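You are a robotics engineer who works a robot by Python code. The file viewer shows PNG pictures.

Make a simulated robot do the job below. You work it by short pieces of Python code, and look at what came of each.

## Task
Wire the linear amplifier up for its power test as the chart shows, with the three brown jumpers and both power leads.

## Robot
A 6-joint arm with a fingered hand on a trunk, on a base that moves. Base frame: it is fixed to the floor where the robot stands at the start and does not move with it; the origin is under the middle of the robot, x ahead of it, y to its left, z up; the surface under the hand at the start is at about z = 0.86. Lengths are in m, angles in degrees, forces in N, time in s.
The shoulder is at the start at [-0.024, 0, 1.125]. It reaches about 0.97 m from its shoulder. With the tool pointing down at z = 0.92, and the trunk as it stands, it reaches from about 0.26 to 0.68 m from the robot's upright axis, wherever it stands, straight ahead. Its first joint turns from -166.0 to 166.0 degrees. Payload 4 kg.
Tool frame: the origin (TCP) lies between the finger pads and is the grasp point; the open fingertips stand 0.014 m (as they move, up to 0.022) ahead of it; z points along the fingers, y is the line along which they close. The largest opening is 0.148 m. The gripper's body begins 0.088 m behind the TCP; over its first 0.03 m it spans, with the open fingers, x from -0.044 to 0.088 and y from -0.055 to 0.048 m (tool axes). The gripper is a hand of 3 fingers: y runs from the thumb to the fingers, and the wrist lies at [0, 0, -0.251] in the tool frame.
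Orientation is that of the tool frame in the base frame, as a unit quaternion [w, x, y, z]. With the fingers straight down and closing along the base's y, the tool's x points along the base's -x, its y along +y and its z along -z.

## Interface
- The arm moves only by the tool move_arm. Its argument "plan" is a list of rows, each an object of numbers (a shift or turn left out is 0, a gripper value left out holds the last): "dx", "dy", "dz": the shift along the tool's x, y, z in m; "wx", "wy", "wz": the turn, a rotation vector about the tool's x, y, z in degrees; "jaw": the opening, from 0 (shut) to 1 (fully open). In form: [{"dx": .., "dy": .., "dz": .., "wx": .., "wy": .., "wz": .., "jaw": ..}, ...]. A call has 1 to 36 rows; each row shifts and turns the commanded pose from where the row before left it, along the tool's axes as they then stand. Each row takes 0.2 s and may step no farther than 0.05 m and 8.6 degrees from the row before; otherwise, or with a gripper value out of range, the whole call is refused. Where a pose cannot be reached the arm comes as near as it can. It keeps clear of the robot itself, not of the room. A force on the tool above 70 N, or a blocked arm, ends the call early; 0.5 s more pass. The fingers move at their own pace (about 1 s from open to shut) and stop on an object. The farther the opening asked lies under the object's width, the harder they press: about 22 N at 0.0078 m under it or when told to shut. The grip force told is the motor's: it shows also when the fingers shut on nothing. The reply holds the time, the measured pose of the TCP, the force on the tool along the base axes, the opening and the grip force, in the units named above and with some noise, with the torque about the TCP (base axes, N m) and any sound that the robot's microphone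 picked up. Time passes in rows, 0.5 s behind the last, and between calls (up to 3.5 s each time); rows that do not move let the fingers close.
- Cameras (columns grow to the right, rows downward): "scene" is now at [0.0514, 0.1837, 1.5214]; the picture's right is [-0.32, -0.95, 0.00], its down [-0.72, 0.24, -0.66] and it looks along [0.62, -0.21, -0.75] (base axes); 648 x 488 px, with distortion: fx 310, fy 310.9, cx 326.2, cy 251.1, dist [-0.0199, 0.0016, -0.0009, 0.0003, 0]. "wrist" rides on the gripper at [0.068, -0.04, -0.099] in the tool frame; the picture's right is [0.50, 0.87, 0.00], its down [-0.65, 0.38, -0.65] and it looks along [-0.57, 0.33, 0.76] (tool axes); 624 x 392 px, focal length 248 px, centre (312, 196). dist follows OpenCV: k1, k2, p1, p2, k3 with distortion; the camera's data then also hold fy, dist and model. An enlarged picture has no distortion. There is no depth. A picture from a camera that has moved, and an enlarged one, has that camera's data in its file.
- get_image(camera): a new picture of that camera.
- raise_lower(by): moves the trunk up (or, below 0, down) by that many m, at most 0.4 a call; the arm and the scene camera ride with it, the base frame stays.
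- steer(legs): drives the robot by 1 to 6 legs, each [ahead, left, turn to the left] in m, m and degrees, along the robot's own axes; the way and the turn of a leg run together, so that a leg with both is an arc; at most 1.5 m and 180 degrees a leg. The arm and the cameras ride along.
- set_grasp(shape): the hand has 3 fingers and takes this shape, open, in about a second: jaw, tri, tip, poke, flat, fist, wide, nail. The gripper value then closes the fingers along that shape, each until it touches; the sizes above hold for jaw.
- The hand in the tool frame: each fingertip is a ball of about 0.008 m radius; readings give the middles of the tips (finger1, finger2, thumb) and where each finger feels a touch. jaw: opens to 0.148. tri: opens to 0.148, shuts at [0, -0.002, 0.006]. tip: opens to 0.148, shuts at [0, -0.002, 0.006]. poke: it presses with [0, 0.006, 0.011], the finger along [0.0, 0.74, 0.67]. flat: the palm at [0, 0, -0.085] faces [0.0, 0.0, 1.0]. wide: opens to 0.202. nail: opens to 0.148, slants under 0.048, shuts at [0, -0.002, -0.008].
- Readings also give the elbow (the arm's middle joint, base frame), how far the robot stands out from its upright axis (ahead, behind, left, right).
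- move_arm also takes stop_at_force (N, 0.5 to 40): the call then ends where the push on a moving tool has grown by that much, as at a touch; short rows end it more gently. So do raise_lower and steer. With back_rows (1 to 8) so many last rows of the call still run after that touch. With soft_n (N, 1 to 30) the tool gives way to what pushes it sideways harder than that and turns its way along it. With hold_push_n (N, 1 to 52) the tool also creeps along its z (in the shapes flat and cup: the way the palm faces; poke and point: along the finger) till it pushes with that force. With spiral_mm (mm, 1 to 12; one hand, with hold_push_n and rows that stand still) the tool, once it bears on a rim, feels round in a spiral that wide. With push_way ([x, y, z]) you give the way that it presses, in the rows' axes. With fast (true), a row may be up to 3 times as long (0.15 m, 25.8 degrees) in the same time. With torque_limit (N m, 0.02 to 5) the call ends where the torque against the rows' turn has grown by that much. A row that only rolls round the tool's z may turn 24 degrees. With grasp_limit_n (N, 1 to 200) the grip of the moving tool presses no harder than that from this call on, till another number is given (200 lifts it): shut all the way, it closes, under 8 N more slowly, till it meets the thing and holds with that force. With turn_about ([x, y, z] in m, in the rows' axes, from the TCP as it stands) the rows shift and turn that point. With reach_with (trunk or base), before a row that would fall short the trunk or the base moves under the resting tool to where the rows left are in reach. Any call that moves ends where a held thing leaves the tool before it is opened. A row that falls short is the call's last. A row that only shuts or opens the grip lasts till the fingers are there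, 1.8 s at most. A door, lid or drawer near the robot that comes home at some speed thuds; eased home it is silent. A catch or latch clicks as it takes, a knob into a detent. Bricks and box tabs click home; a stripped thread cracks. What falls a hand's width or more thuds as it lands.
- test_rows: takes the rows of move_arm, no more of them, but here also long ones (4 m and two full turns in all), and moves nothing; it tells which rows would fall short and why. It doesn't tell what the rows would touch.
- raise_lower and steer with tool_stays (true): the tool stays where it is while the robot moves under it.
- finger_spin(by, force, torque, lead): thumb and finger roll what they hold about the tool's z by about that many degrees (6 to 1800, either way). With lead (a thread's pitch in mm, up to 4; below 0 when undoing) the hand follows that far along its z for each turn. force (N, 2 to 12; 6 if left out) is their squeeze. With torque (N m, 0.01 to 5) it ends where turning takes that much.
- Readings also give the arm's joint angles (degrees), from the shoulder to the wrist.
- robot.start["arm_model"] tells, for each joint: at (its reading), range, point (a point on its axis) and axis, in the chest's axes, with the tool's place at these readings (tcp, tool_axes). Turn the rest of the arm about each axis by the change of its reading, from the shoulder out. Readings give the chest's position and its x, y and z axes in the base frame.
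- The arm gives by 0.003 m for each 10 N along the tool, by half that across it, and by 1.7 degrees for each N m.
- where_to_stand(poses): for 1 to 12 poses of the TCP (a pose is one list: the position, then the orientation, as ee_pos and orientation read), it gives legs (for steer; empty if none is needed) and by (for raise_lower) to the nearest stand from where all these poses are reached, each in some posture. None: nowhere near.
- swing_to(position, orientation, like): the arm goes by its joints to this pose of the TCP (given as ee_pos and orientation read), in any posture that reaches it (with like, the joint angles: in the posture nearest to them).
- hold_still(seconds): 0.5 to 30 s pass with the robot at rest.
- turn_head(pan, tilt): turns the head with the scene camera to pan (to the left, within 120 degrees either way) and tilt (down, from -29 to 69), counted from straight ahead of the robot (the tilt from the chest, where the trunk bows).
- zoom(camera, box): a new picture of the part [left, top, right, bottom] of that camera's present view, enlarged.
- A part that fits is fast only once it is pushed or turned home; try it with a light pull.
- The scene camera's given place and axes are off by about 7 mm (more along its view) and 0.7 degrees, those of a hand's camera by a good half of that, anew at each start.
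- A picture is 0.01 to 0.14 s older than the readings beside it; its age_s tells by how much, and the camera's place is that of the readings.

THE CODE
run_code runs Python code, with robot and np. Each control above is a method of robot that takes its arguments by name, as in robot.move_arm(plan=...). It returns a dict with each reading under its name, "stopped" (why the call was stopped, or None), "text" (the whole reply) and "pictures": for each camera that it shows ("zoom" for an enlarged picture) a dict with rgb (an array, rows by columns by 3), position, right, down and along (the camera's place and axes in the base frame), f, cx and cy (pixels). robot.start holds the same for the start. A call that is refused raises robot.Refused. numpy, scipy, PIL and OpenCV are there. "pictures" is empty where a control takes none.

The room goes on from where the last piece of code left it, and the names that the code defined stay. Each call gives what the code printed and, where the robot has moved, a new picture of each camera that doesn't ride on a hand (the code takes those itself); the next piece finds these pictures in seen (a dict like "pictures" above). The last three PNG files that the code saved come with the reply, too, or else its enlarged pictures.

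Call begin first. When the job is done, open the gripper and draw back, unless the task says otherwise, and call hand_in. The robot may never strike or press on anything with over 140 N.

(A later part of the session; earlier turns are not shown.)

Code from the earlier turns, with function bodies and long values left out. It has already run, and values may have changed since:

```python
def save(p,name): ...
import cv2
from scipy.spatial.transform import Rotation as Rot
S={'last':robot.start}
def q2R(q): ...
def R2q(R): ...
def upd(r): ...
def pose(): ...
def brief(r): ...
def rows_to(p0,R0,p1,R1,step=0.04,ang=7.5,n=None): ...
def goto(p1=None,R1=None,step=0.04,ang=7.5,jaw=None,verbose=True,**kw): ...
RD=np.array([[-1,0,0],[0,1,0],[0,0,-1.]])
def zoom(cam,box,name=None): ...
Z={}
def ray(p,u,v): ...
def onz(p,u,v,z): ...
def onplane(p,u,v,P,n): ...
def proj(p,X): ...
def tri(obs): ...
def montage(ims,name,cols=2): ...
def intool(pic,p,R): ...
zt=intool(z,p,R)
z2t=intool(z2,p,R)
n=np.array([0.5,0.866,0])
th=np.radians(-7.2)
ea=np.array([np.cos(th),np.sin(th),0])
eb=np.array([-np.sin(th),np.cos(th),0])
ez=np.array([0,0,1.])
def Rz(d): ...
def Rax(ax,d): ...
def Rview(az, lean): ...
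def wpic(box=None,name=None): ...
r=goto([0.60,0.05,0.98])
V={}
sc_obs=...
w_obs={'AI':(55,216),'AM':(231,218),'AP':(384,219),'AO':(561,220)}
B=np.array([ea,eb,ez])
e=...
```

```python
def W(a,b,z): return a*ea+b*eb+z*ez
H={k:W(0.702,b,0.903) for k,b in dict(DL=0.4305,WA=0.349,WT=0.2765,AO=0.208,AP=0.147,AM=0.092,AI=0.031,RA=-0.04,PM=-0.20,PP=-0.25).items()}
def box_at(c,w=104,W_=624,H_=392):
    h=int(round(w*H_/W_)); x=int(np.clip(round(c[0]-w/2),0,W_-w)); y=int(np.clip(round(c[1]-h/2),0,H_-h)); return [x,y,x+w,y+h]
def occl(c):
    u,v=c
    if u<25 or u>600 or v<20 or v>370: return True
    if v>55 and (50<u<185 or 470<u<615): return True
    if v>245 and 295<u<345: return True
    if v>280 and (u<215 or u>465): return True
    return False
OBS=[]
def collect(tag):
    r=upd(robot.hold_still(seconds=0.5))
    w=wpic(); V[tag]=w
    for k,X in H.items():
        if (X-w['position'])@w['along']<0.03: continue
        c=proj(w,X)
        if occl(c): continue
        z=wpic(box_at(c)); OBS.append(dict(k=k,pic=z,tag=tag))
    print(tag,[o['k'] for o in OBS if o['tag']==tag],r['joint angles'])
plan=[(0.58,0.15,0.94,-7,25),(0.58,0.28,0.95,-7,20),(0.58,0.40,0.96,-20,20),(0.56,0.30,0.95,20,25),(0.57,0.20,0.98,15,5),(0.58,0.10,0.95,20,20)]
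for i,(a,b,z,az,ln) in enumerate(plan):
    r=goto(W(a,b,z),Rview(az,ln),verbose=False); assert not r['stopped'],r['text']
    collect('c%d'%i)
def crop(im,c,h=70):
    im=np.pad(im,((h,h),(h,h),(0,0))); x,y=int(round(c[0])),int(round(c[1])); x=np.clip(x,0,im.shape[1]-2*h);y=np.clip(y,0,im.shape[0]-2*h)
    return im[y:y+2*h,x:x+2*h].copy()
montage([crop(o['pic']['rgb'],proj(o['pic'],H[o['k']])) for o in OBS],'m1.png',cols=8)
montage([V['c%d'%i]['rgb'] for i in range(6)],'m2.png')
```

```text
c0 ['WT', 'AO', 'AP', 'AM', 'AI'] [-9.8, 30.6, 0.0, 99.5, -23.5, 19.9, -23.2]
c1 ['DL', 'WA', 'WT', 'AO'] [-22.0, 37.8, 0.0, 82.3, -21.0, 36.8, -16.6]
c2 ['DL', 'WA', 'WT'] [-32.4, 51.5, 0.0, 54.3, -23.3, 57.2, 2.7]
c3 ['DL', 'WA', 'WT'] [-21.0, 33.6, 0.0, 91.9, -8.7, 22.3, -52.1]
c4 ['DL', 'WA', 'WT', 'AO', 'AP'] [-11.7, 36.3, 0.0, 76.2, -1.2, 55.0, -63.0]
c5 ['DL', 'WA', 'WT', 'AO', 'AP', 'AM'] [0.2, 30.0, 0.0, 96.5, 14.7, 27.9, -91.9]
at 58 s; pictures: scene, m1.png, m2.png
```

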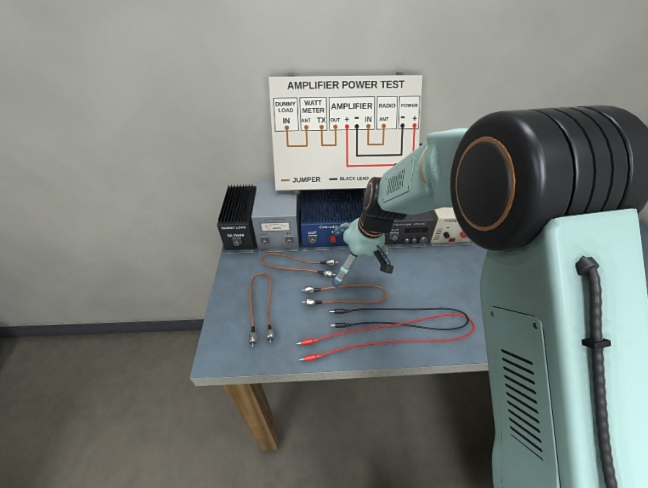

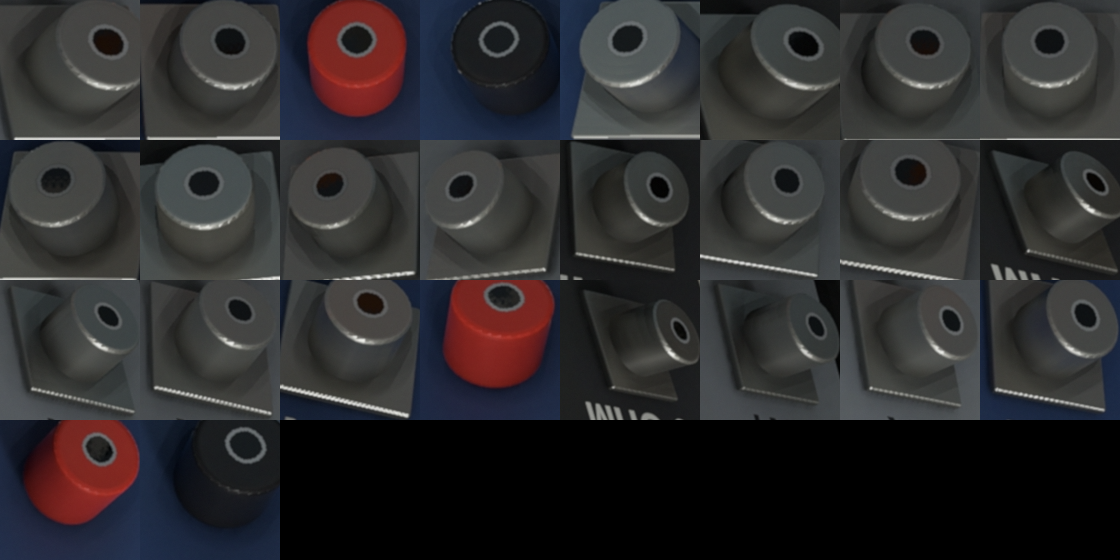

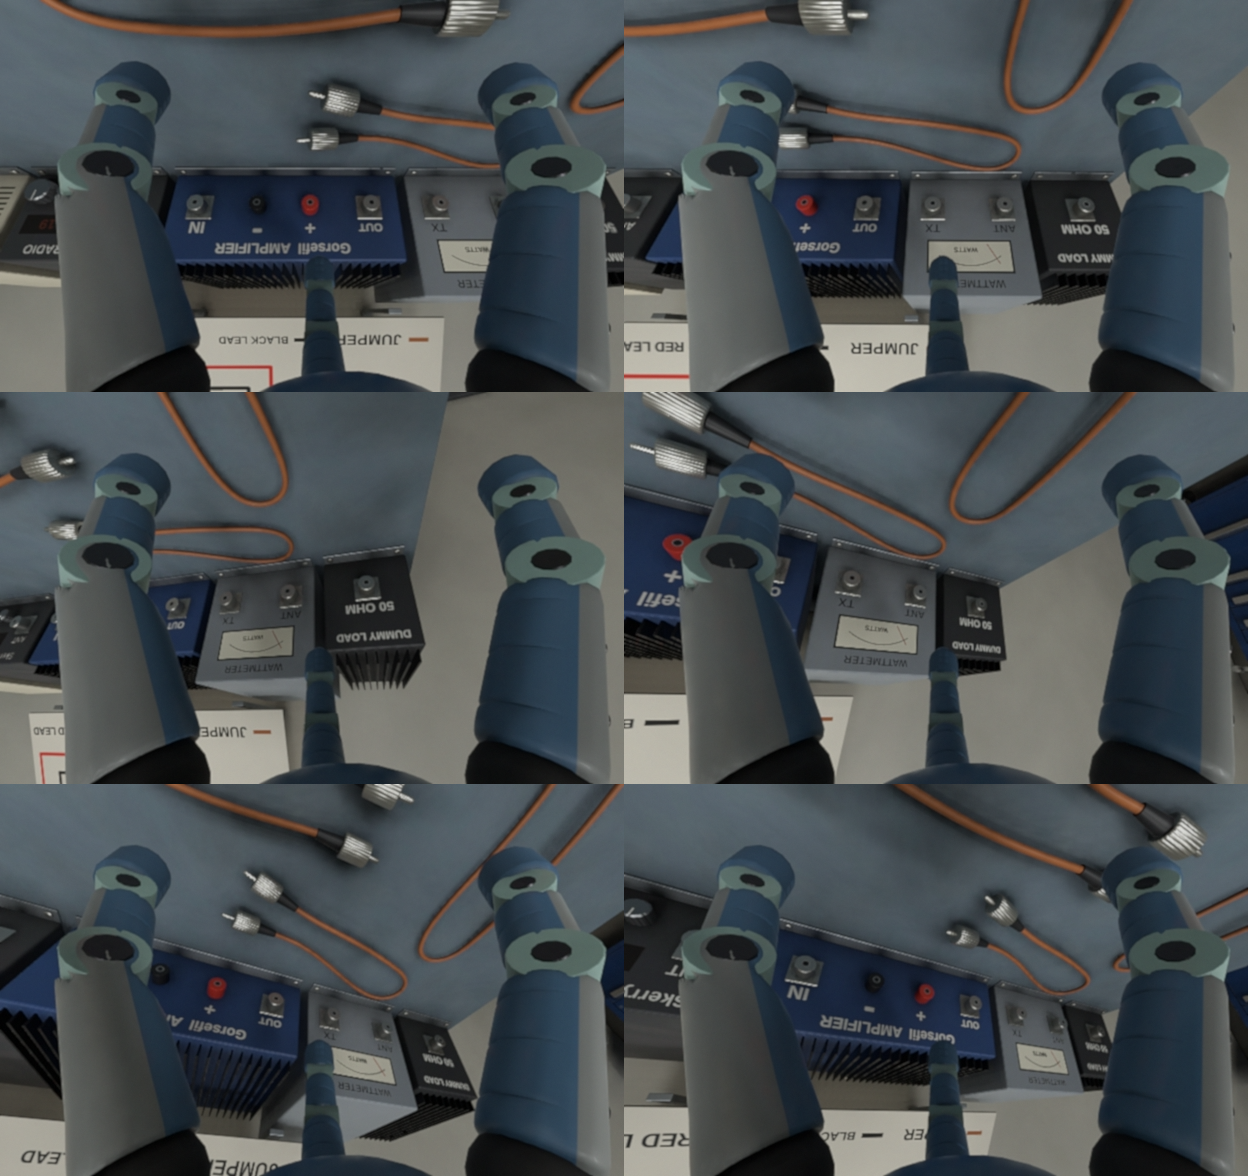

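```python
plan=[(0.58,0.10,0.96,-45,10),(0.58,0.0,0.94,-7,25),(0.57,-0.10,0.96,-35,15),(0.58,-0.22,0.94,-7,22),(0.59,-0.28,0.98,25,10),(0.58,-0.12,0.96,35,15),(0.60,-0.1,1.04,-7,0)]
for i,(a,b,z,az,ln) in enumerate(plan):
    r=goto(W(a,b,z),Rview(az,ln),verbose=False); assert not r['stopped'],r['text']
    collect('d%d'%i)
def hole_template(pic,X,rad):
    t=np.linspace(0,2*np.pi,48,endpoint=False)
    c=proj(pic,X)
    return np.array([proj(pic,X+rad*(np.cos(a)*eb+np.sin(a)*ez))-c for a in t])
from scipy import ndimage as ndi
def find_hole(pic,X,search=80,c=None):
    g=pic['rgb'].astype(float)[:,:,1:].mean(2); g=ndi.gaussian_filter(g,0.8)
    if c is None: c=proj(pic,X)
    best=None
    for rad in (0.0022,0.0025,0.0028,0.0031):
        ring=hole_template(pic,X,rad); inn=hole_template(pic,X,rad*0.62)
        xs=np.arange(-search,search+1,1.0); gx,gy=np.meshgrid(c[0]+xs,c[1]+xs)
        def samp(o): return ndi.map_coordinates(g,[gy+o[1],gx+o[0]],order=1,mode='nearest')
        D=np.array([samp(a)-samp(b) for a,b in zip(ring[::2],inn[::2])])
        sc=np.percentile(D,25,axis=0)+0.3*D.mean(0)
        i=np.unravel_index(sc.argmax(),sc.shape)
        if best is None or sc[i]>best[0]: best=(sc[i],np.array([gx[i],gy[i]]),rad)
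    sc,c,rad=best
    # refine: steepest dark->bright edge along rays, ellipse fit
    for it in range(2):
        T=hole_template(pic,X,rad); pts=[]
        s=np.linspace(0.5,1.05,45)
        for o in T:
            v=ndi.map_coordinates(g,[c[1]+s*o[1],c[0]+s*o[0]],order=1,mode='nearest'); d=np.gradient(v); j=d.argmax()
            pts.append(c+s[j]*o)
        el=cv2.fitEllipse(np.array(pts,np.float32)); c=np.array(el[0])
    return c,sc,rad,el
ims=[]
for o in OBS:
    c,sc,rad,el=find_hole(o['pic'],H[o['k']]); o['uv']=c;o['sc']=sc;o['el']=el
    im=o['pic']['rgb'].copy(); cv2.ellipse(im,el,(0,255,0),1); im=crop(im,c,50); cv2.putText(im,o['k']+o['tag'],(2,95),0,0.4,(255,255,0)); ims.append(im)
montage(ims,'m1.png',cols=12)
print([(o['k'],int(o['sc'])) for o in OBS])
```

```text
d0 ['AP', 'AM', 'AI', 'RA', 'PM'] [-5.9, 35.0, 0.0, 82.7, -11.6, 49.1, -2.3]
d1 ['AP', 'AM', 'AI', 'RA'] [7.2, 27.7, 0.0, 105.1, 4.1, 14.3, -63.8]
d2 ['RA', 'PM', 'PP'] [14.6, 29.7, 0.0, 94.0, -5.5, 34.9, -35.0]
d3 ['PM', 'PP'] [30.9, 35.1, 0.0, 91.6, 26.4, 28.7, -104.0]
d4 ['AM', 'AI', 'RA', 'PM', 'PP'] [35.6, 45.5, 0.0, 61.4, 14.6, 62.8, -126.1]
d5 ['DL', 'WA', 'WT', 'AO', 'AP', 'AM', 'AI', 'RA', 'PP'] [23.9, 35.3, 0.0, 84.3, 21.4, 47.7, -132.3]
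d6 ['AI', 'RA', 'PM', 'PP'] [16.6, 37.1, 0.0, 64.5, 2.2, 70.8, -70.2]
[('WT', 100), ('AO', 80), ('AP', 89), ('AM', 90), ('AI', 100), ('DL', 100), ('WA', 78), ('WT', 82), ('AO', 59), ('DL', 89), ('WA', 66), ('WT', 83), ('DL', 95), ('WA', 78), ('WT', 80), ('DL', 81), ('WA', 83), ('WT', 76), ('AO', 91), ('AP', 77), ('DL', 91), ('WA', 64), ('WT', 84), ('AO', 90), ('AP', 79), ('AM', 93), ('AP', 78), ('AM', 81), ('AI', 81), ('RA', 79), ('PM', 46), ('AP', 107), ('AM', 92), ('AI', 99), ('RA', 121), ('RA', 95), ('PM', 82), ('PP', 65), ('PM', 71), ('PP', 64), ('AM', 41), ('AI', 52), ('RA', 56), ('PM', 72), ('PP', 75), ('DL', 45), ('WA', 31), ('WT', 44), ('AO', 48), ('AP', 54), ('AM', 51), ('AI', 69), ('RA', 77), ('PP', 5), ('AI', 59), ('RA', 72), ('PM', 70), ('PP', 69)]
at 73 s; pictures: scene, m1.png
```

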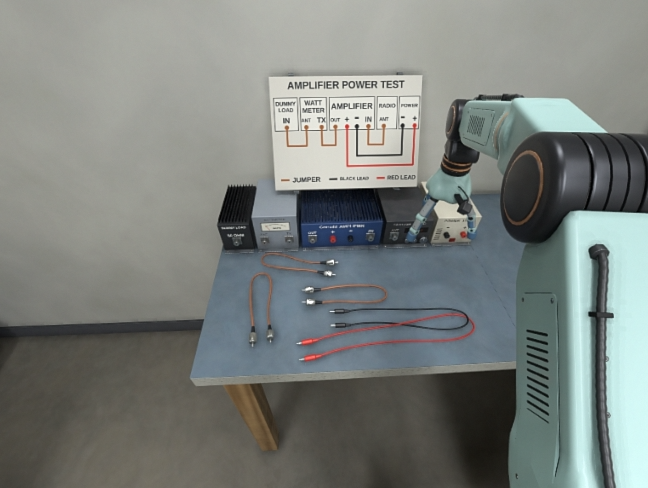

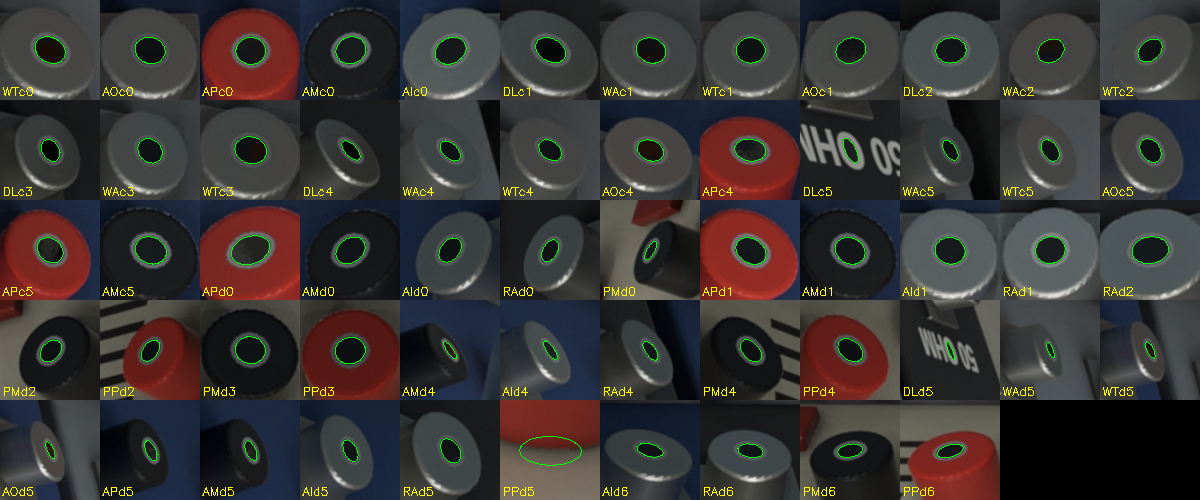

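```python
from scipy.optimize import least_squares
bad={'DLc5','DLd5','APd5','PPd5'}
G=[o for o in OBS if o['k']+o['tag'] not in bad]
keys=list(H); tags=sorted({o['tag'] for o in G})
def corr(pic,c,extra=None):
    M=np.array([pic['right'],pic['down'],pic['along']]).T
    U,_,Vt=np.linalg.svd(M); M=U@Vt
    cc=c[:6] if extra is None else c[:6]+extra
    M2=M@Rot.from_rotvec(cc[3:6]).as_matrix()
    q=dict(pic,position=pic['position']+M@cc[:3],right=M2[:,0],down=M2[:,1],along=M2[:,2])
    if len(c)>6: q['f']=pic['f']*(1+c[6])
    return q
def res(x,useview):
    c=x[:7]; P=x[7:37].reshape(10,3); E=x[37:].reshape(-1,6)
    out=[]
    for o in G:
        q=corr(o['pic'],c,E[tags.index(o['tag'])] if useview else None)
        out+=list((proj(q,P[keys.index(o['k'])])-o['uv'])/1.5)
    out+=list(c[:3]/0.004)+list(c[3:6]/0.007)+[c[6]/0.002]
    out+=list((E/np.array([.0003]*3+[.001]*3)).ravel())
    return np.array(out)
x0=np.concatenate([np.zeros(7),np.array([H[k] for k in keys]).ravel(),np.zeros(6*len(tags))])
for uv in (False,True):
    sol=least_squares(res,x0,args=(uv,),x_scale=0.001,loss='soft_l1')
    rr=sol.fun[:2*len(G)]*1.5
    print('rms px',rr.std(),'cam',sol.x[:3],np.degrees(sol.x[3:6]),sol.x[6])
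    cov=np.linalg.pinv(sol.jac.T@sol.jac); sd=np.sqrt(np.diag(cov)); print('sd',sd[:7],sd[7:10])
    for k,X in zip(keys,sol.x[7:37].reshape(10,3)): print(k,B@X)
print(sol.x[37:].reshape(-1,6)*1000)
for t in ['c0','d3']:
    print([ (o['pic']['position'],o['pic']['along']) for o in G if o['tag']==t])
```

```text
rms px 15.814426854901486 cam [-0.0084  0.0029  0.0037] [ 0.0714  0.3366 -0.1294] 0.00034784618503089796
sd [0.0006 0.001  0.0007 0.0019 0.0016 0.0008 0.002 ] [0.0006 0.0004 0.0009]
DL [0.6921 0.4218 0.9051]
WA [0.6931 0.3413 0.9043]
WT [0.6935 0.2697 0.9039]
AO [0.6934 0.2018 0.9037]
AP [0.6937 0.1418 0.9035]
AM [0.6932 0.0894 0.904 ]
AI [0.6937 0.0295 0.904 ]
RA [ 0.6941 -0.0425  0.9036]
PM [ 0.6948 -0.2006  0.9027]
PP [ 0.6961 -0.2528  0.9016]
rms px 15.116792235804 cam [-0.0066  0.0014  0.0047] [ 0.0872  0.1591 -0.0651] -0.0004228641018675984
sd [0.0009 0.0013 0.001  0.0018 0.0022 0.001  0.002 ] [0.0009 0.0007 0.0014]
DL [0.6929 0.4231 0.9027]
WA [0.6934 0.3424 0.9023]
WT [0.6936 0.2706 0.9021]
AO [0.6933 0.2026 0.9023]
AP [0.6932 0.1425 0.9022]
AM [0.6928 0.0905 0.9024]
AI [0.6932 0.0306 0.9022]
RA [ 0.6935 -0.0413  0.9018]
PM [ 0.6941 -0.2003  0.9011]
PP [ 0.6944 -0.2523  0.9008]
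[[ 0.0982  0.0715  0.1312 -0.1794  0.0385 -0.2222]
 [ 0.0042 -0.2988 -0.154   0.6929  0.0194  0.0388]
 [ 0.0954 -0.1767  0.015   0.4646  0.2946 -0.0522]
 [-0.0706 -0.0492  0.0061  0.0628 -0.2371  0.211 ]
 [-0.5078  0.4596 -0.0352 -0.8864 -2.7356 -0.1297]
 [ 0.1576  1.0661  0.0989 -1.0385  0.0151  0.0094]
 [-0.2253 -0.1333  0.2671  0.9974 -0.3104  0.2924]
 [ 0.168  -0.1831 -0.1033  0.4593  0.463  -0.1055]
 [ 0.9672  0.2064 -0.0179 -0.3693  2.8013  0.2838]
 [-0.752   0.1     0.0025 -0.2626 -1.151   0.0902]
 [ 0.4268 -0.0356  0.0608  0.2223  0.5529 -0.0486]
 [-0.032   0.0005 -0.1031 -0.9396  1.4544  0.2469]
 [-0.2891 -0.1608 -0.0998  0.5496 -1.1392 -0.7691]]
[(array([0.4804, 0.0883, 0.9976]), array([ 0.905 , -0.105 , -0.4124])), (array([0.4804, 0.0883, 0.9976]), array([ 0.905 , -0.105 , -0.4124])), (array([0.4804, 0.0883, 0.9976]), array([ 0.905 , -0.105 , -0.4124])), (array([0.4804, 0.0883, 0.9976]), array([ 0.905 , -0.105 , -0.4124])), (array([0.4804, 0.0883, 0.9976]), array([ 0.905 , -0.105 , -0.4124]))]
[(array([ 0.4369, -0.2772,  1.0005]), array([ 0.8829, -0.1101, -0.4564])), (array([ 0.4369, -0.2772,  1.0005]), array([ 0.8829, -0.1101, -0.4564]))]
at 73 s; pictures: none, as the robot has not moved
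```

```python
sol0=least_squares(res,x0,args=(False,),x_scale=0.001,loss='soft_l1')
for o,a,b in zip(G,(sol0.fun[:2*len(G)]*1.5).reshape(-1,2),rr.reshape(-1,2)): print(o['k'],o['tag'],np.round(a,1),np.round(b,1),o['pic']['f'],o['pic']['cx'],o['pic']['cy'])
```

```text
WT c0 [-2.3  1. ] [-2.2 -0.3] 1491.0 -426.0 127.0
AO c0 [ 2.3 -0. ] [0.7 0.1] 1491.0 -24.0 127.0
AP c0 [ 3.4 -0.3] [ 1.1 -0.2] 1491.0 330.0 127.0
AM c0 [0.6 1.1] [0.2 0.4] 1491.0 654.0 127.0
AI c0 [0.7 1.9] [-0.1  0.3] 1491.0 1014.0 127.0
DL c1 [ 1.4 -1. ] [0.2 0.1] 1491.0 -558.0 121.0
WA c1 [ 0.8 -2.4] [ 0.4 -0.3] 1491.0 -90.0 121.0
WT c1 [ 1.3 -3.8] [ 0.7 -0.5] 1491.0 330.0 127.0
AO c1 [-0.9 -4.9] [-2.1 -0.2] 1491.0 726.0 127.0
DL c2 [-0.8 -0.5] [ 0.  -0.4] 1491.0 -18.0 205.0
WA c2 [ 0.2 -1.3] [ 0.2 -0.3] 1491.0 438.0 151.0
WT c2 [ 0.7 -2.1] [0.2 0. ] 1491.0 804.0 115.0
DL c3 [0.3 1.2] [-0.3  0.6] 1491.0 66.0 79.0
WA c3 [-0.6 -0.9] [-0.2 -0.2] 1491.0 420.0 145.0
WT c3 [-0.3 -2.8] [ 0.1 -0.5] 1491.0 816.0 217.0
DL c4 [-5.   1.2] [-0.2 -0.4] 1491.0 -414.0 -191.0
WA c4 [-6.3  1.7] [-0.5  0.1] 1491.0 -108.0 -119.0
WT c4 [-6.   1.6] [0.  0.5] 1491.0 210.0 -41.0
AO c4 [-5.9  1. ] [0.3 0.7] 1491.0 546.0 37.0
AP c4 [-8.8  1.1] [-1.   0.3] 1491.0 894.0 121.0
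WA c5 [-0.5  6.4] [-1.6 -0.2] 1491.0 -408.0 -83.0
WT c5 [1.  6.1] [-0.4  0. ] 1491.0 -168.0 -29.0
AO c5 [3.2 6. ] [1.2 0.5] 1491.0 108.0 25.0
AP c5 [2.5 6.2] [0.9 0.4] 1491.0 396.0 91.0
AM c5 [0.  6.8] [0.1 0.4] 1491.0 702.0 151.0
AP d0 [-1.  -0.4] [-0.4  0.1] 1491.0 -462.0 241.0
AM d0 [-2.6  0.1] [-0.9  0.1] 1491.0 -108.0 109.0
AI d0 [-0.4  0.2] [0.  0.2] 1491.0 198.0 -11.0
RA d0 [-0.1 -0.6] [ 0.3 -0.5] 1491.0 486.0 -119.0
PM d0 [ 1.7 -3.9] [ 0.3 -1.1] 1491.0 948.0 -293.0
AP d1 [-0.7 -2.3] [-0.4 -0.6] 1491.0 -552.0 139.0
AM d1 [ 1.1 -0.7] [1.6 0.2] 1491.0 -234.0 139.0
AI d1 [1.4 0.2] [0.6 0.2] 1491.0 126.0 139.0
RA d1 [ 0.  -0.4] [-0.8 -0.5] 1491.0 540.0 139.0
RA d2 [10.7  8. ] [0.5 1. ] 1491.0 -426.0 211.0
PM d2 [14.4  2. ] [0.3 0. ] 1491.0 444.0 -5.0
PP d2 [16.9  0.3] [ 0.5 -0.3] 1491.0 642.0 -59.0
PM d3 [-3.5  2.5] [-0.8  0.6] 1491.0 192.0 79.0
PP d3 [-2.5  0.2] [-0.5 -0.1] 1491.0 492.0 79.0
AM d4 [-0.8 -2.1] [-0.2 -0.4] 1491.0 -636.0 -251.0
AI d4 [-0.3 -0.8] [-0.2  0.2] 1491.0 -492.0 -203.0
RA d4 [-0.1 -0.9] [-0.1 -0. ] 1491.0 -306.0 -131.0
PM d4 [ 5.4 -0.9] [1. 0.] 1491.0 270.0 73.0
PP d4 [ 2.6 -1.3] [ 0.7 -0. ] 1491.0 504.0 157.0
WA d5 [99.1 42.4] [96.7 40.3] 1491.0 -486.0 -341.0
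WT d5 [112.5  47.9] [110.5  46.5] 1491.0 -378.0 -299.0
AO d5 [-2.6 -2.9] [-4.5 -3.3] 1491.0 -258.0 -251.0
AM d5 [ 0.  -1.1] [-0.8 -1.3] 1491.0 0.0 -143.0
AI d5 [0.1 0.3] [-0.6 -0.3] 1491.0 174.0 -71.0
RA d5 [-0.1  0.4] [0.1 0.2] 1491.0 432.0 31.0
AI d6 [-4.7 -2.8] [-0.  -1.1] 1491.0 -336.0 277.0
RA d6 [-4.7 -1.8] [ 0.  -0.5] 1491.0 18.0 277.0
PM d6 [-1.7 -2. ] [-0.5  0.1] 1491.0 816.0 283.0
PP d6 [-0.5  0.6] [-0.6  0.6] 1491.0 1062.0 283.0
at 73 s; pictures: none, as the robot has not moved
```

```python
bad|={'WAd5','WTd5','AOd5'}
G=[o for o in OBS if o['k']+o['tag'] not in bad]
for i in range(8):
    r=upd(robot.hold_still(seconds=0.5)); z=wpic(box_at(proj(V['d6'],H['RA'])))
    c,sc,rad,el=find_hole(z,H['RA'])
    print(r['ee_pos'],r['orientation'],z['position'],z['along'],z['right'],c,r['robot x, y, heading'],r['chest position'],r['joint angles'])
```

```text
[0.5806, -0.1741, 1.0402] [0.003, 0.318, 0.948, -0.001] [ 0.5015 -0.1635  1.1392] [ 0.6522 -0.0812 -0.7536] [ 0.1218  0.9926 -0.0015] [348.6868 153.429 ] [-0.0015, 0.0, 0.3] [-0.0543, -0.0001, 1.129] [16.7, 37.1, 0.0, 64.5, 2.2, 70.8, -70.2]
[0.5806, -0.1741, 1.0402] [0.003, 0.318, 0.948, -0.001] [ 0.5015 -0.1635  1.1392] [ 0.6522 -0.0811 -0.7536] [ 0.1217  0.9926 -0.0015] [348.6611 153.306 ] [-0.0015, 0.0, 0.3] [-0.0543, -0.0001, 1.129] [16.7, 37.1, 0.0, 64.5, 2.2, 70.8, -70.2]
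[0.5806, -0.1741, 1.0402] [0.003, 0.318, 0.948, -0.001] [ 0.5016 -0.1635  1.1392] [ 0.6522 -0.0812 -0.7536] [ 0.1218  0.9926 -0.0016] [348.6648 153.3469] [-0.0015, 0.0, 0.3] [-0.0543, -0.0001, 1.129] [16.7, 37.1, 0.0, 64.5, 2.2, 70.8, -70.2]
[0.5806, -0.1741, 1.0402] [0.003, 0.318, 0.948, -0.001] [ 0.5015 -0.1635  1.1392] [ 0.6522 -0.0812 -0.7536] [ 0.1218  0.9926 -0.0016] [348.7197 153.3563] [-0.0015, 0.0, 0.3] [-0.0543, -0.0001, 1.129] [16.7, 37.1, 0.0, 64.5, 2.2, 70.8, -70.2]
[0.5806, -0.1741, 1.0402] [0.003, 0.318, 0.948, -0.001] [ 0.5016 -0.1635  1.1392] [ 0.6522 -0.0812 -0.7536] [ 0.1218  0.9926 -0.0016] [348.7428 153.3604] [-0.0015, 0.0, 0.3] [-0.0543, -0.0001, 1.129] [16.7, 37.1, 0.0, 64.5, 2.2, 70.8, -70.2]
[0.5806, -0.1741, 1.0402] [0.003, 0.318, 0.948, -0.001] [ 0.5015 -0.1635  1.1392] [ 0.6522 -0.0811 -0.7536] [ 0.1217  0.9926 -0.0015] [348.6852 153.3274] [-0.0015, 0.0, 0.3] [-0.0543, -0.0001, 1.129] [16.7, 37.1, 0.0, 64.5, 2.2, 70.8, -70.2]
[0.5806, -0.1741, 1.0402] [0.003, 0.318, 0.948, -0.001] [ 0.5016 -0.1635  1.1392] [ 0.6523 -0.0811 -0.7536] [ 0.1217  0.9926 -0.0015] [348.7033 153.2614] [-0.0015, 0.0, 0.3] [-0.0543, -0.0001, 1.129] [16.7, 37.1, 0.0, 64.5, 2.2, 70.8, -70.2]
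[0.5806, -0.1741, 1.0402] [0.003, 0.318, 0.948, -0.001] [ 0.5015 -0.1635  1.1392] [ 0.6522 -0.0812 -0.7536] [ 0.1218  0.9926 -0.0015] [348.6722 153.4407] [-0.0015, 0.0, 0.3] [-0.0543, -0.0001, 1.129] [16.7, 37.1, 0.0, 64.5, 2.2, 70.8, -70.2]
at 77 s; pictures: scene, 178_zoom.png, 180_zoom.png, 182_zoom.png
```

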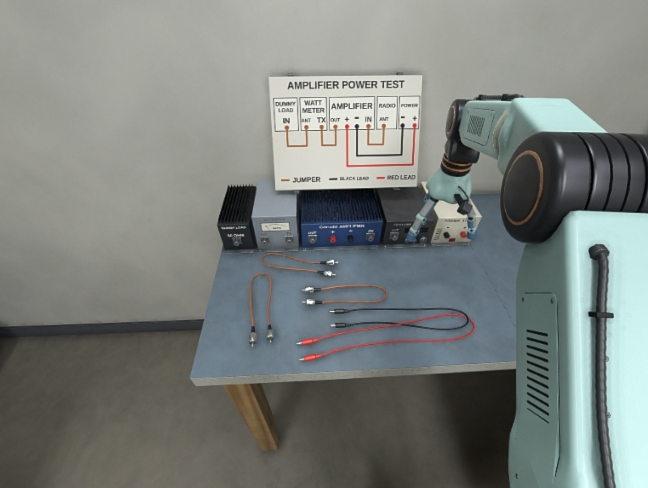

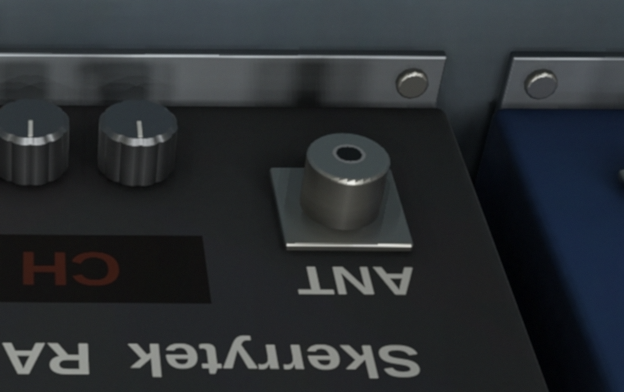

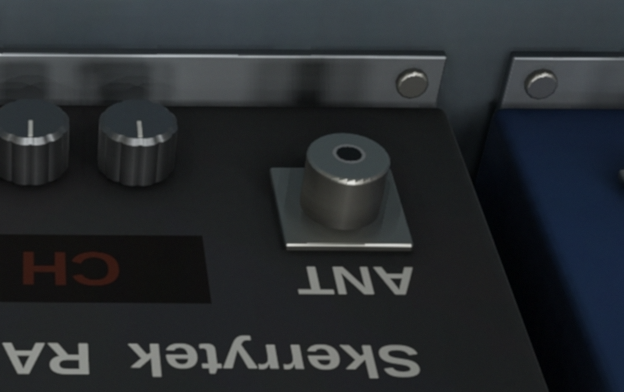

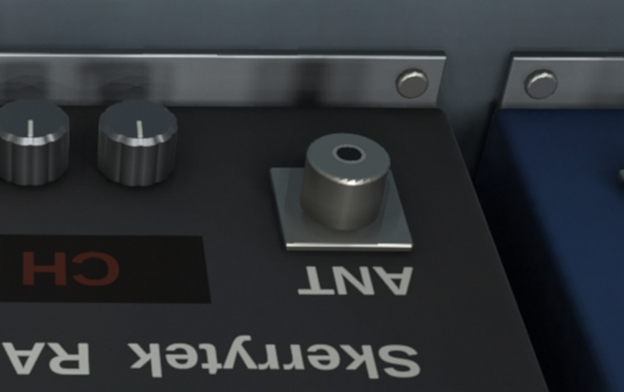

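```python
def res(x):
    c=x[:7]; P=x[7:37].reshape(10,3); E=x[37:].reshape(-1,6)
    out=[]
    for o in G:
        q=corr(o['pic'],c,E[tags.index(o['tag'])])
        out+=list((proj(q,P[keys.index(o['k'])])-o['uv'])/0.6)
    out+=list(c[:3]/0.004)+list(c[3:6]/0.007)+[c[6]/0.0005]
    out+=list((E/np.array([.0005]*3+[.0015]*3)).ravel())
    out+=list((P[:,2]-P[:,2].mean())/0.0003)
    return np.array(out)
sol=least_squares(res,x0,x_scale=0.001,loss='soft_l1')
print('rms',(sol.fun[:2*len(G)]*.6).std(),'cam',sol.x[:3],np.degrees(sol.x[3:6]),sol.x[6])
cov=np.linalg.pinv(sol.jac.T@sol.jac); sd=np.sqrt(np.diag(cov)); print('sd',sd[:7],sd[7:10])
CC=sol.x[:6].copy()
for k,X in zip(keys,sol.x[7:37].reshape(10,3)): print(k,B@X,X); H[k]=X.copy()
print(np.round(sol.x[37:].reshape(-1,6)*1000,1))
# camera in tool frame
ct=[intool(V[t],V[t]['tp'],V[t]['tR']) for t in tags]
CT={k:np.mean([c[k] for c in ct],0) for k in ('position','right','down','along')}; print(CT)
print(corr(dict(CT,f=248.5),CC))
# FK model
am=robot.start['arm_model']; JI=[0,1,3,4,5,6]
def fk(q,chest=None,all=False):
    r=S['last']; cp=np.array(r['chest position']) if chest is None else chest[0]; cR=np.array(r['chest axes']).T if chest is None else chest[1]
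    R=np.eye(3); t=np.zeros(3); pts=[]
    for i in JI:
        pt=np.array(am['point'][i]); pts.append(cp+cR@(R@pt+t))
        Ri=Rax(am['axis'][i],q[i]-am['at'][i]); t=t+R@(pt-Ri@pt); R=R@Ri
    p=cp+cR@(R@np.array(am['tcp'])+t); Rt=cR@R@np.array(am['tool_axes']).T
    return (p,Rt,pts) if all else (p,Rt)
p,R=fk(S['last']['joint angles']); print(p,pose()[0],np.degrees(Rot.from_matrix(R.T@pose()[1]).as_rotvec()))
```

```text
rms 0.08320341022113363 cam [-0.0051  0.0022  0.0041] [ 0.1628 -0.1752 -0.103 ] 3.625182768490244e-05
sd [0.0007 0.0014 0.001  0.0015 0.0014 0.0011 0.0005] [0.001  0.0007 0.0016]
DL [0.6938 0.4236 0.9024] [0.7414 0.3333 0.9024]
WA [0.6937 0.3426 0.9024] [0.7312 0.2529 0.9024]
WT [0.6937 0.2706 0.9024] [0.7221 0.1815 0.9024]
AO [0.6939 0.2026 0.9023] [0.7138 0.1141 0.9023]
AP [0.6937 0.1425 0.9024] [0.7061 0.0544 0.9024]
AM [0.6937 0.0905 0.9024] [0.6996 0.0028 0.9024]
AI [0.6937 0.0304 0.9023] [ 0.692  -0.0568  0.9023]
RA [ 0.6936 -0.0416  0.9023] [ 0.683  -0.1282  0.9023]
PM [ 0.6935 -0.2005  0.9023] [ 0.6629 -0.2858  0.9023]
PP [ 0.6934 -0.2524  0.9023] [ 0.6563 -0.3373  0.9023]
[[ 0.2 -0.   0.8  0.1 -0.   0.2]
 [ 0.  -0.5 -0.3  0.9  0.1  0.2]
 [ 0.3 -0.4  0.1  0.7  0.9 -0.9]
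 [-0.  -0.2  0.2  0.3 -0.2  0.7]
 [-0.8  0.4 -0.1 -0.9 -1.4  0. ]
 [ 0.   0.8 -0.4 -1.7  0.2  0.1]
 [-0.2 -0.2  0.5  0.9 -0.1  0.1]
 [-0.1 -0.3 -0.5  0.5 -0.  -0.1]
 [ 1.   0.4 -0.1 -0.9  1.8 -0.1]
 [-1.   0.4  0.  -0.8 -1.3  0.1]
 [ 0.8  0.   0.1 -0.2  1.   0.4]
 [ 0.1  0.2  0.2  0.1 -0.1 -0.3]
 [-0.4 -0.2 -0.2  0.7 -1.  -0.5]]
{'position': array([ 0.0691, -0.0399, -0.1002]), 'right': array([0.4999, 0.8661, 0.    ]), 'down': array([-0.6555,  0.3783, -0.6536]), 'along': array([-0.5661,  0.3267,  0.7568])}
{'position': array([ 0.0628, -0.0422, -0.0985]), 'right': array([0.4993, 0.8664, 0.0035]), 'down': array([-0.6562,  0.3808, -0.6515]), 'along': array([-0.5658,  0.323 ,  0.7586]), 'f': 248.5}
[ 0.5807 -0.174   1.0393] [ 0.5806 -0.1741  1.0402] [ 0.0209 -0.0197  0.0139]
at 77 s; pictures: none, as the robot has not moved
```

```python
def wpic(box=None,name=None):
    p,R=pose()
    if box is None: w=robot.get_image(camera='wrist')['pictures']['wrist']
    else: w=zoom('wrist',box)
    w=corr(w,CC); w['tp']=p; w['tR']=R
    if name: save(w,name)
    return w
def vc(t): return corr(V[t],CC,sol.x[37:].reshape(-1,6)[tags.index(t)])
# look at the plugs from above
r=goto([0.50,0.13,1.0],Rview(0,-8)); 
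r=upd(robot.hold_still(seconds=0.5))
V['p0']=wpic(name='w.png')
P={'J1a':[0.662,0.075],'J1b':[0.621,0.09],'J2a':[0.573,0.149],'J2b':[0.533,0.152],'Ka':[0.493,0.084],'Kb':[0.453,0.09]}
ims=[];Z0={}
for k,xy in P.items():
    c=proj(V['p0'],[xy[0]-0.009,xy[1]-0.005,0.866]); print(k,c)
    Z0[k]=wpic(box_at(c,140)); ims.append(Z0[k]['rgb'])
montage(ims,'m1.png')
```

```text
t 78.8 pos [0.4984, 0.1302, 1.0006] q [-0.068, 0.257, 0.964, -0.016] F [0.1, 0.4, 0.4] T [0.0, -0.03, -0.02] w 0.1467 g 0.0 stop None
    ["joints allow a turn about the tool's z of: [220.0, -120.0]"]
J1a [271.0407 235.7216]
J1b [280.4992 209.9417]
J2a [331.2674 174.49  ]
J2b [335.9011 139.3162]
Ka [264.6005  97.4886]
Kb [266.8696  47.0741]
at 79 s; pictures: scene, w.png, m1.png
```

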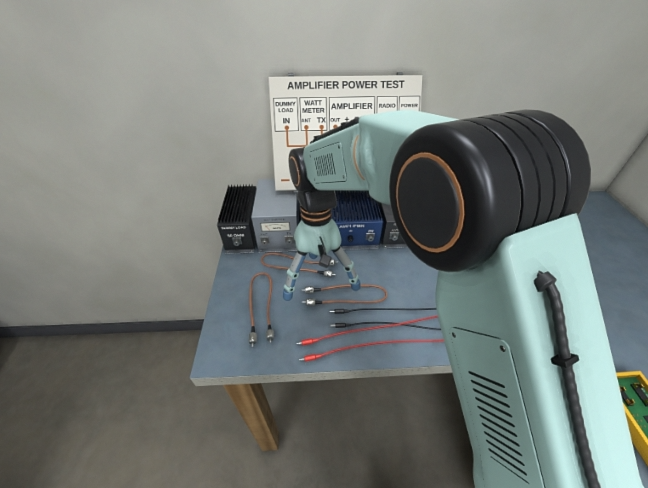

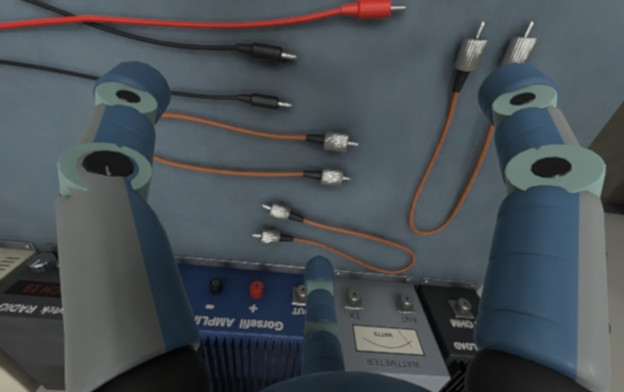

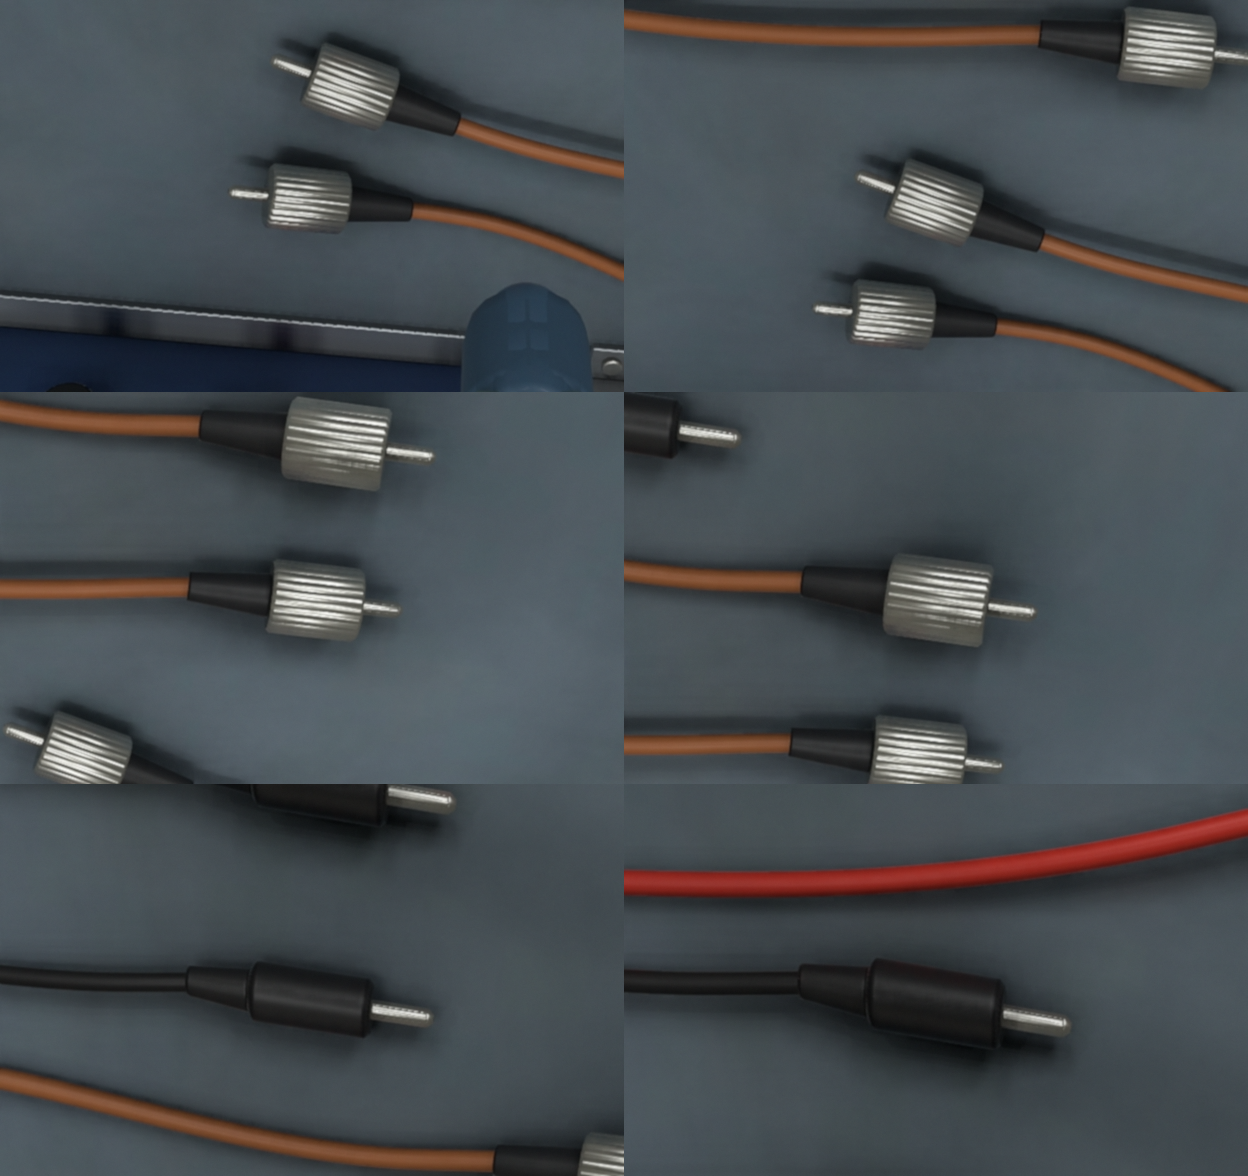

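```python
print(tri([(Z0['J1a'],274,62),(vc('c0'),309,93),(vc('c4'),246,90)]))
print(tri([(Z0['J1a'],231,193),(vc('c0'),298,141),(vc('c4'),223,131)]))
r=upd(robot.move_arm(plan=[{'jaw':0.3}]))
r=goto([0.58,-0.13,0.98],Rview(-7,0),verbose=False)
r=goto([0.58,-0.13,0.89]); 
r=upd(robot.hold_still(seconds=0.5));brief(r)
r=upd(robot.move_arm(plan=[{'dz':0.001}]*26,stop_at_force=2.5)); brief(r); print(r['text'])
r=upd(robot.hold_still(seconds=0.5));brief(r); print(r['fingertips'])
r=goto(pose()[0]+[0,0,0.05])
```

```text
(array([0.6046, 0.0665, 0.8685]), [0.0019374658627958053, 0.00032977180391232416, 0.0018921364455635773])
(array([0.6421, 0.0521, 0.8778]), [0.0017940954229925898, 0.0009919339361823493, 0.0009471916470346147])
t 84.6 pos [0.5807, -0.1297, 0.8909] q [-0.003, 0.318, 0.948, 0.001] F [-0.6, 0.2, 0.1] T [-0.01, -0.03, 0.02] w 0.0441 g 0.0 stop None
    ["joints allow a turn about the tool's z of: [240.0, -100.0]"]
t 85.1 pos [0.5809, -0.1298, 0.8906] q [-0.003, 0.318, 0.948, 0.001] F [-0.7, -0.1, 0.2] T [0.0, -0.02, 0.03] w 0.0441 g 0.0 stop None
    ['mean force: [0.13, 0.06, 0.34]']
t 89.1 pos [0.5802, -0.1295, 0.8758] q [0.0, 0.317, 0.948, 0.001] F [0.4, 0.5, 1.0] T [0.04, -0.02, -0.01] w 0.0446 g 0.1 stop stopped in row 18: the force on the tool changed by as much as was asked; the commanded pose now lies on the row's line, as far along as the tool got
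    ['touch: [-, [-0.0253, 0.014, 0.0149], -]', "joints allow a turn about the tool's z of: [240.0, -100.0]", "stopped in row 18: the force on the tool changed by as much as was asked; the commanded pose now lies on the row's line, as far along as the tool got"]
t: 89.1
ee_pos: [0.5802, -0.1295, 0.8758]
orientation: [0.0, 0.317, 0.948, 0.001]
contact_force: [0.4, 0.5, 1.0]
wrist_torque: [0.04, -0.02, -0.01]
width: 0.0446
grip_force: 0.1
shape: jaw
fingertips: [[0.0267, 0.0157, 0.0064], [-0.0261, 0.0147, 0.0061], [-0.0003, -0.0298, 0.006]]
touch: [-, [-0.0253, 0.014, 0.0149], -]
joint angles: [12.2, 46.9, 0.0, 74.4, 2.2, 51.3, -66.5]
elbow: [0.2954, -0.0637, 1.3102]
joints allow a turn about the tool's z of: [240.0, -100.0]
trunk travel left (down, up): [-0.275, 0.042]
robot x, y, heading: [-0.0015, 0.0, 0.3]
stands out: [0.65, 0.278, 0.348, 0.26]
chest position: [-0.0543, -0.0001, 1.129]
chest axes: [[0.9912, 0.0, -0.1322], [0.0, 1.0, 0.0], [0.1322, 0.0, 0.9912]]
head pan, tilt: [-10.1, 44.9]
stopped in row 18: the force on the tool changed by as much as was asked; the commanded pose now lies on the row's line, as far along as the tool got
t 89.6 pos [0.5802, -0.1295, 0.8757] q [0.0, 0.317, 0.948, 0.001] F [0.1, -1.1, 1.6] T [0.0, -0.03, -0.01] w 0.0446 g 0.1 stop None
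    ['mean force: [-0.27, -0.19, 1.22]', 'touch: [-, [-0.0247, 0.0136, 0.0153], -]']
[[0.0267, 0.0157, 0.0064], [-0.0261, 0.0147, 0.0061], [-0.0003, -0.0298, 0.006]]
t 90.4 pos [0.5805, -0.129, 0.9261] q [0.0, 0.317, 0.948, 0.001] F [0.1, 0.6, -0.1] T [0.01, 0.0, -0.04] w 0.045 g 0.1 stop None
    ["joints allow a turn about the tool's z of: [230.0, -100.0]"]
at 90 s; pictures: scene
```

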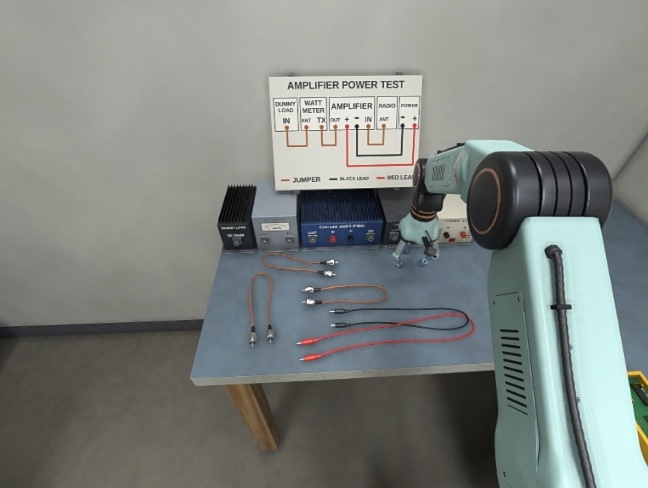

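```python
ZT=0.8604
def dims(pic,pts,wid,zc):
    P=[onz(pic,u,v,zc) for u,v in pts]; print(P, [round(float(np.linalg.norm(P[i+1]-P[i]))*1000,1) for i in range(len(P)-1)])
    d=(P[1]-pic['position'])@pic['along']; print('widths',[round(w*d/pic['f']*1000,1) for w in wid])
dims(Z0['J2b'],[(411,220),(364,215),(261,202),(178,189)],[84,43,29,21,15],ZT+0.009)
dims(Z0['Kb'],[(447,242),(379,234),(246,211),(175,197)],[68,49,34,24,21],ZT+0.006)
def plen(pic,pts,z):
    P=np.array([onz(pic,u,v,z) for u,v in pts]); return np.linalg.norm(np.diff(P,axis=0),axis=1).sum()
print('J1',plen(Z['a'],[(481,96),(400,98),(300,82),(210,69),(150,78),(121,115),(135,141),(200,150),(300,150),(400,146),(469,150)],0.863))
print('J2',plen(Z['c'],[(92,167),(150,151),(220,141),(275,142),(300,160),(290,182),(240,193),(170,198),(101,208)],0.863))
print('K',plen(Z['c'],[(190,225),(260,212),(380,196),(480,183),(535,188),(556,212),(535,237),(470,248),(340,247),(260,253),(198,267)],0.863))
print('R',plen(Z['c'],[(99,327),(180,293),(280,267),(370,241),(450,214),(520,198),(560,207),(576,235),(550,262),(480,283),(380,296),(270,318),(180,347),(114,374)],0.863))
# panel plane and device tops
pz=wpic  
c=vc('c1')
print('panel foot',B@onz(c,963-624,178,ZT+0.002),'flange edge',B@onz(c,963-624,172,ZT+0.002))
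for nm,(u,v) in dict(amp=(850-624,265),wm=(1000-624,303),dl=(1080-624,268)).items(): print(nm,B@onplane(c,u,v,W(0.711,0,0),ea))
```

```text
[array([0.5281, 0.1694, 0.8694]), array([0.5269, 0.1587, 0.8694]), array([0.5239, 0.1354, 0.8694]), array([0.5209, 0.1168, 0.8694])] [10.8, 23.5, 18.8]
widths [np.float64(19.0), np.float64(9.7), np.float64(6.5), np.float64(4.7), np.float64(3.4)]
[array([0.4515, 0.1103, 0.8664]), array([0.4502, 0.0973, 0.8664]), array([0.4464, 0.0725, 0.8664]), array([0.4441, 0.0594, 0.8664])] [13.0, 25.2, 13.2]
widths [np.float64(13.0), np.float64(9.3), np.float64(6.5), np.float64(4.6), np.float64(4.0)]
J1 0.37152535956554344
J2 0.36920522425487434
K 0.6170795042416124
R 0.7996318638425409
panel foot [0.7092 0.3041 0.8624] flange edge [0.6973 0.3029 0.8624]
amp [0.711  0.1932 0.9599]
wm [0.711  0.3308 0.9921]
dl [0.711  0.4097 0.9612]
at 90 s; pictures: none, as the robot has not moved
```

```python
def Rgrasp(az,lean=0,roll=0):  # pin (tool -x) towards heading az, thumb on the right of it
    return Rz(az)@Rax([1,0,0],roll)@Rax([0,1,0],-lean)@RD
def tips_world(r=None):
    r=r or S['last']; return np.array(r['ee_pos'])+np.array(r['fingertips'])@q2R(r['orientation']).T
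r=goto([0.55,-0.05,1.02],Rgrasp(-40),verbose=False)
r=goto([0.49,0.15,1.02],Rgrasp(-110),verbose=False)
r=goto([0.45,0.29,0.99],Rgrasp(-180),verbose=False); print(r['joint angles'])
r=goto([0.45,0.285,0.92],Rgrasp(-180),jaw=0.5); 
r=upd(robot.hold_still(seconds=0.5))
w=wpic(name='w.png'); c=proj(w,[0.45,0.29,0.87]); z=wpic(box_at(c,180),name='z1.png')
```

```text
[-32.6, 29.5, 0.0, 88.5, -4.8, 55.6, 124.6]
t 97.3 pos [0.4517, 0.2837, 0.9173] q [-0.001, 1.0, -0.001, -0.001] F [-1.0, 0.2, 0.2] T [0.0, 0.03, -0.03] w 0.0738 g 0.1 stop None
    ["joints allow a turn about the tool's z of: [40.0, -290.0]"]
at 98 s; pictures: scene, w.png, z1.png
```

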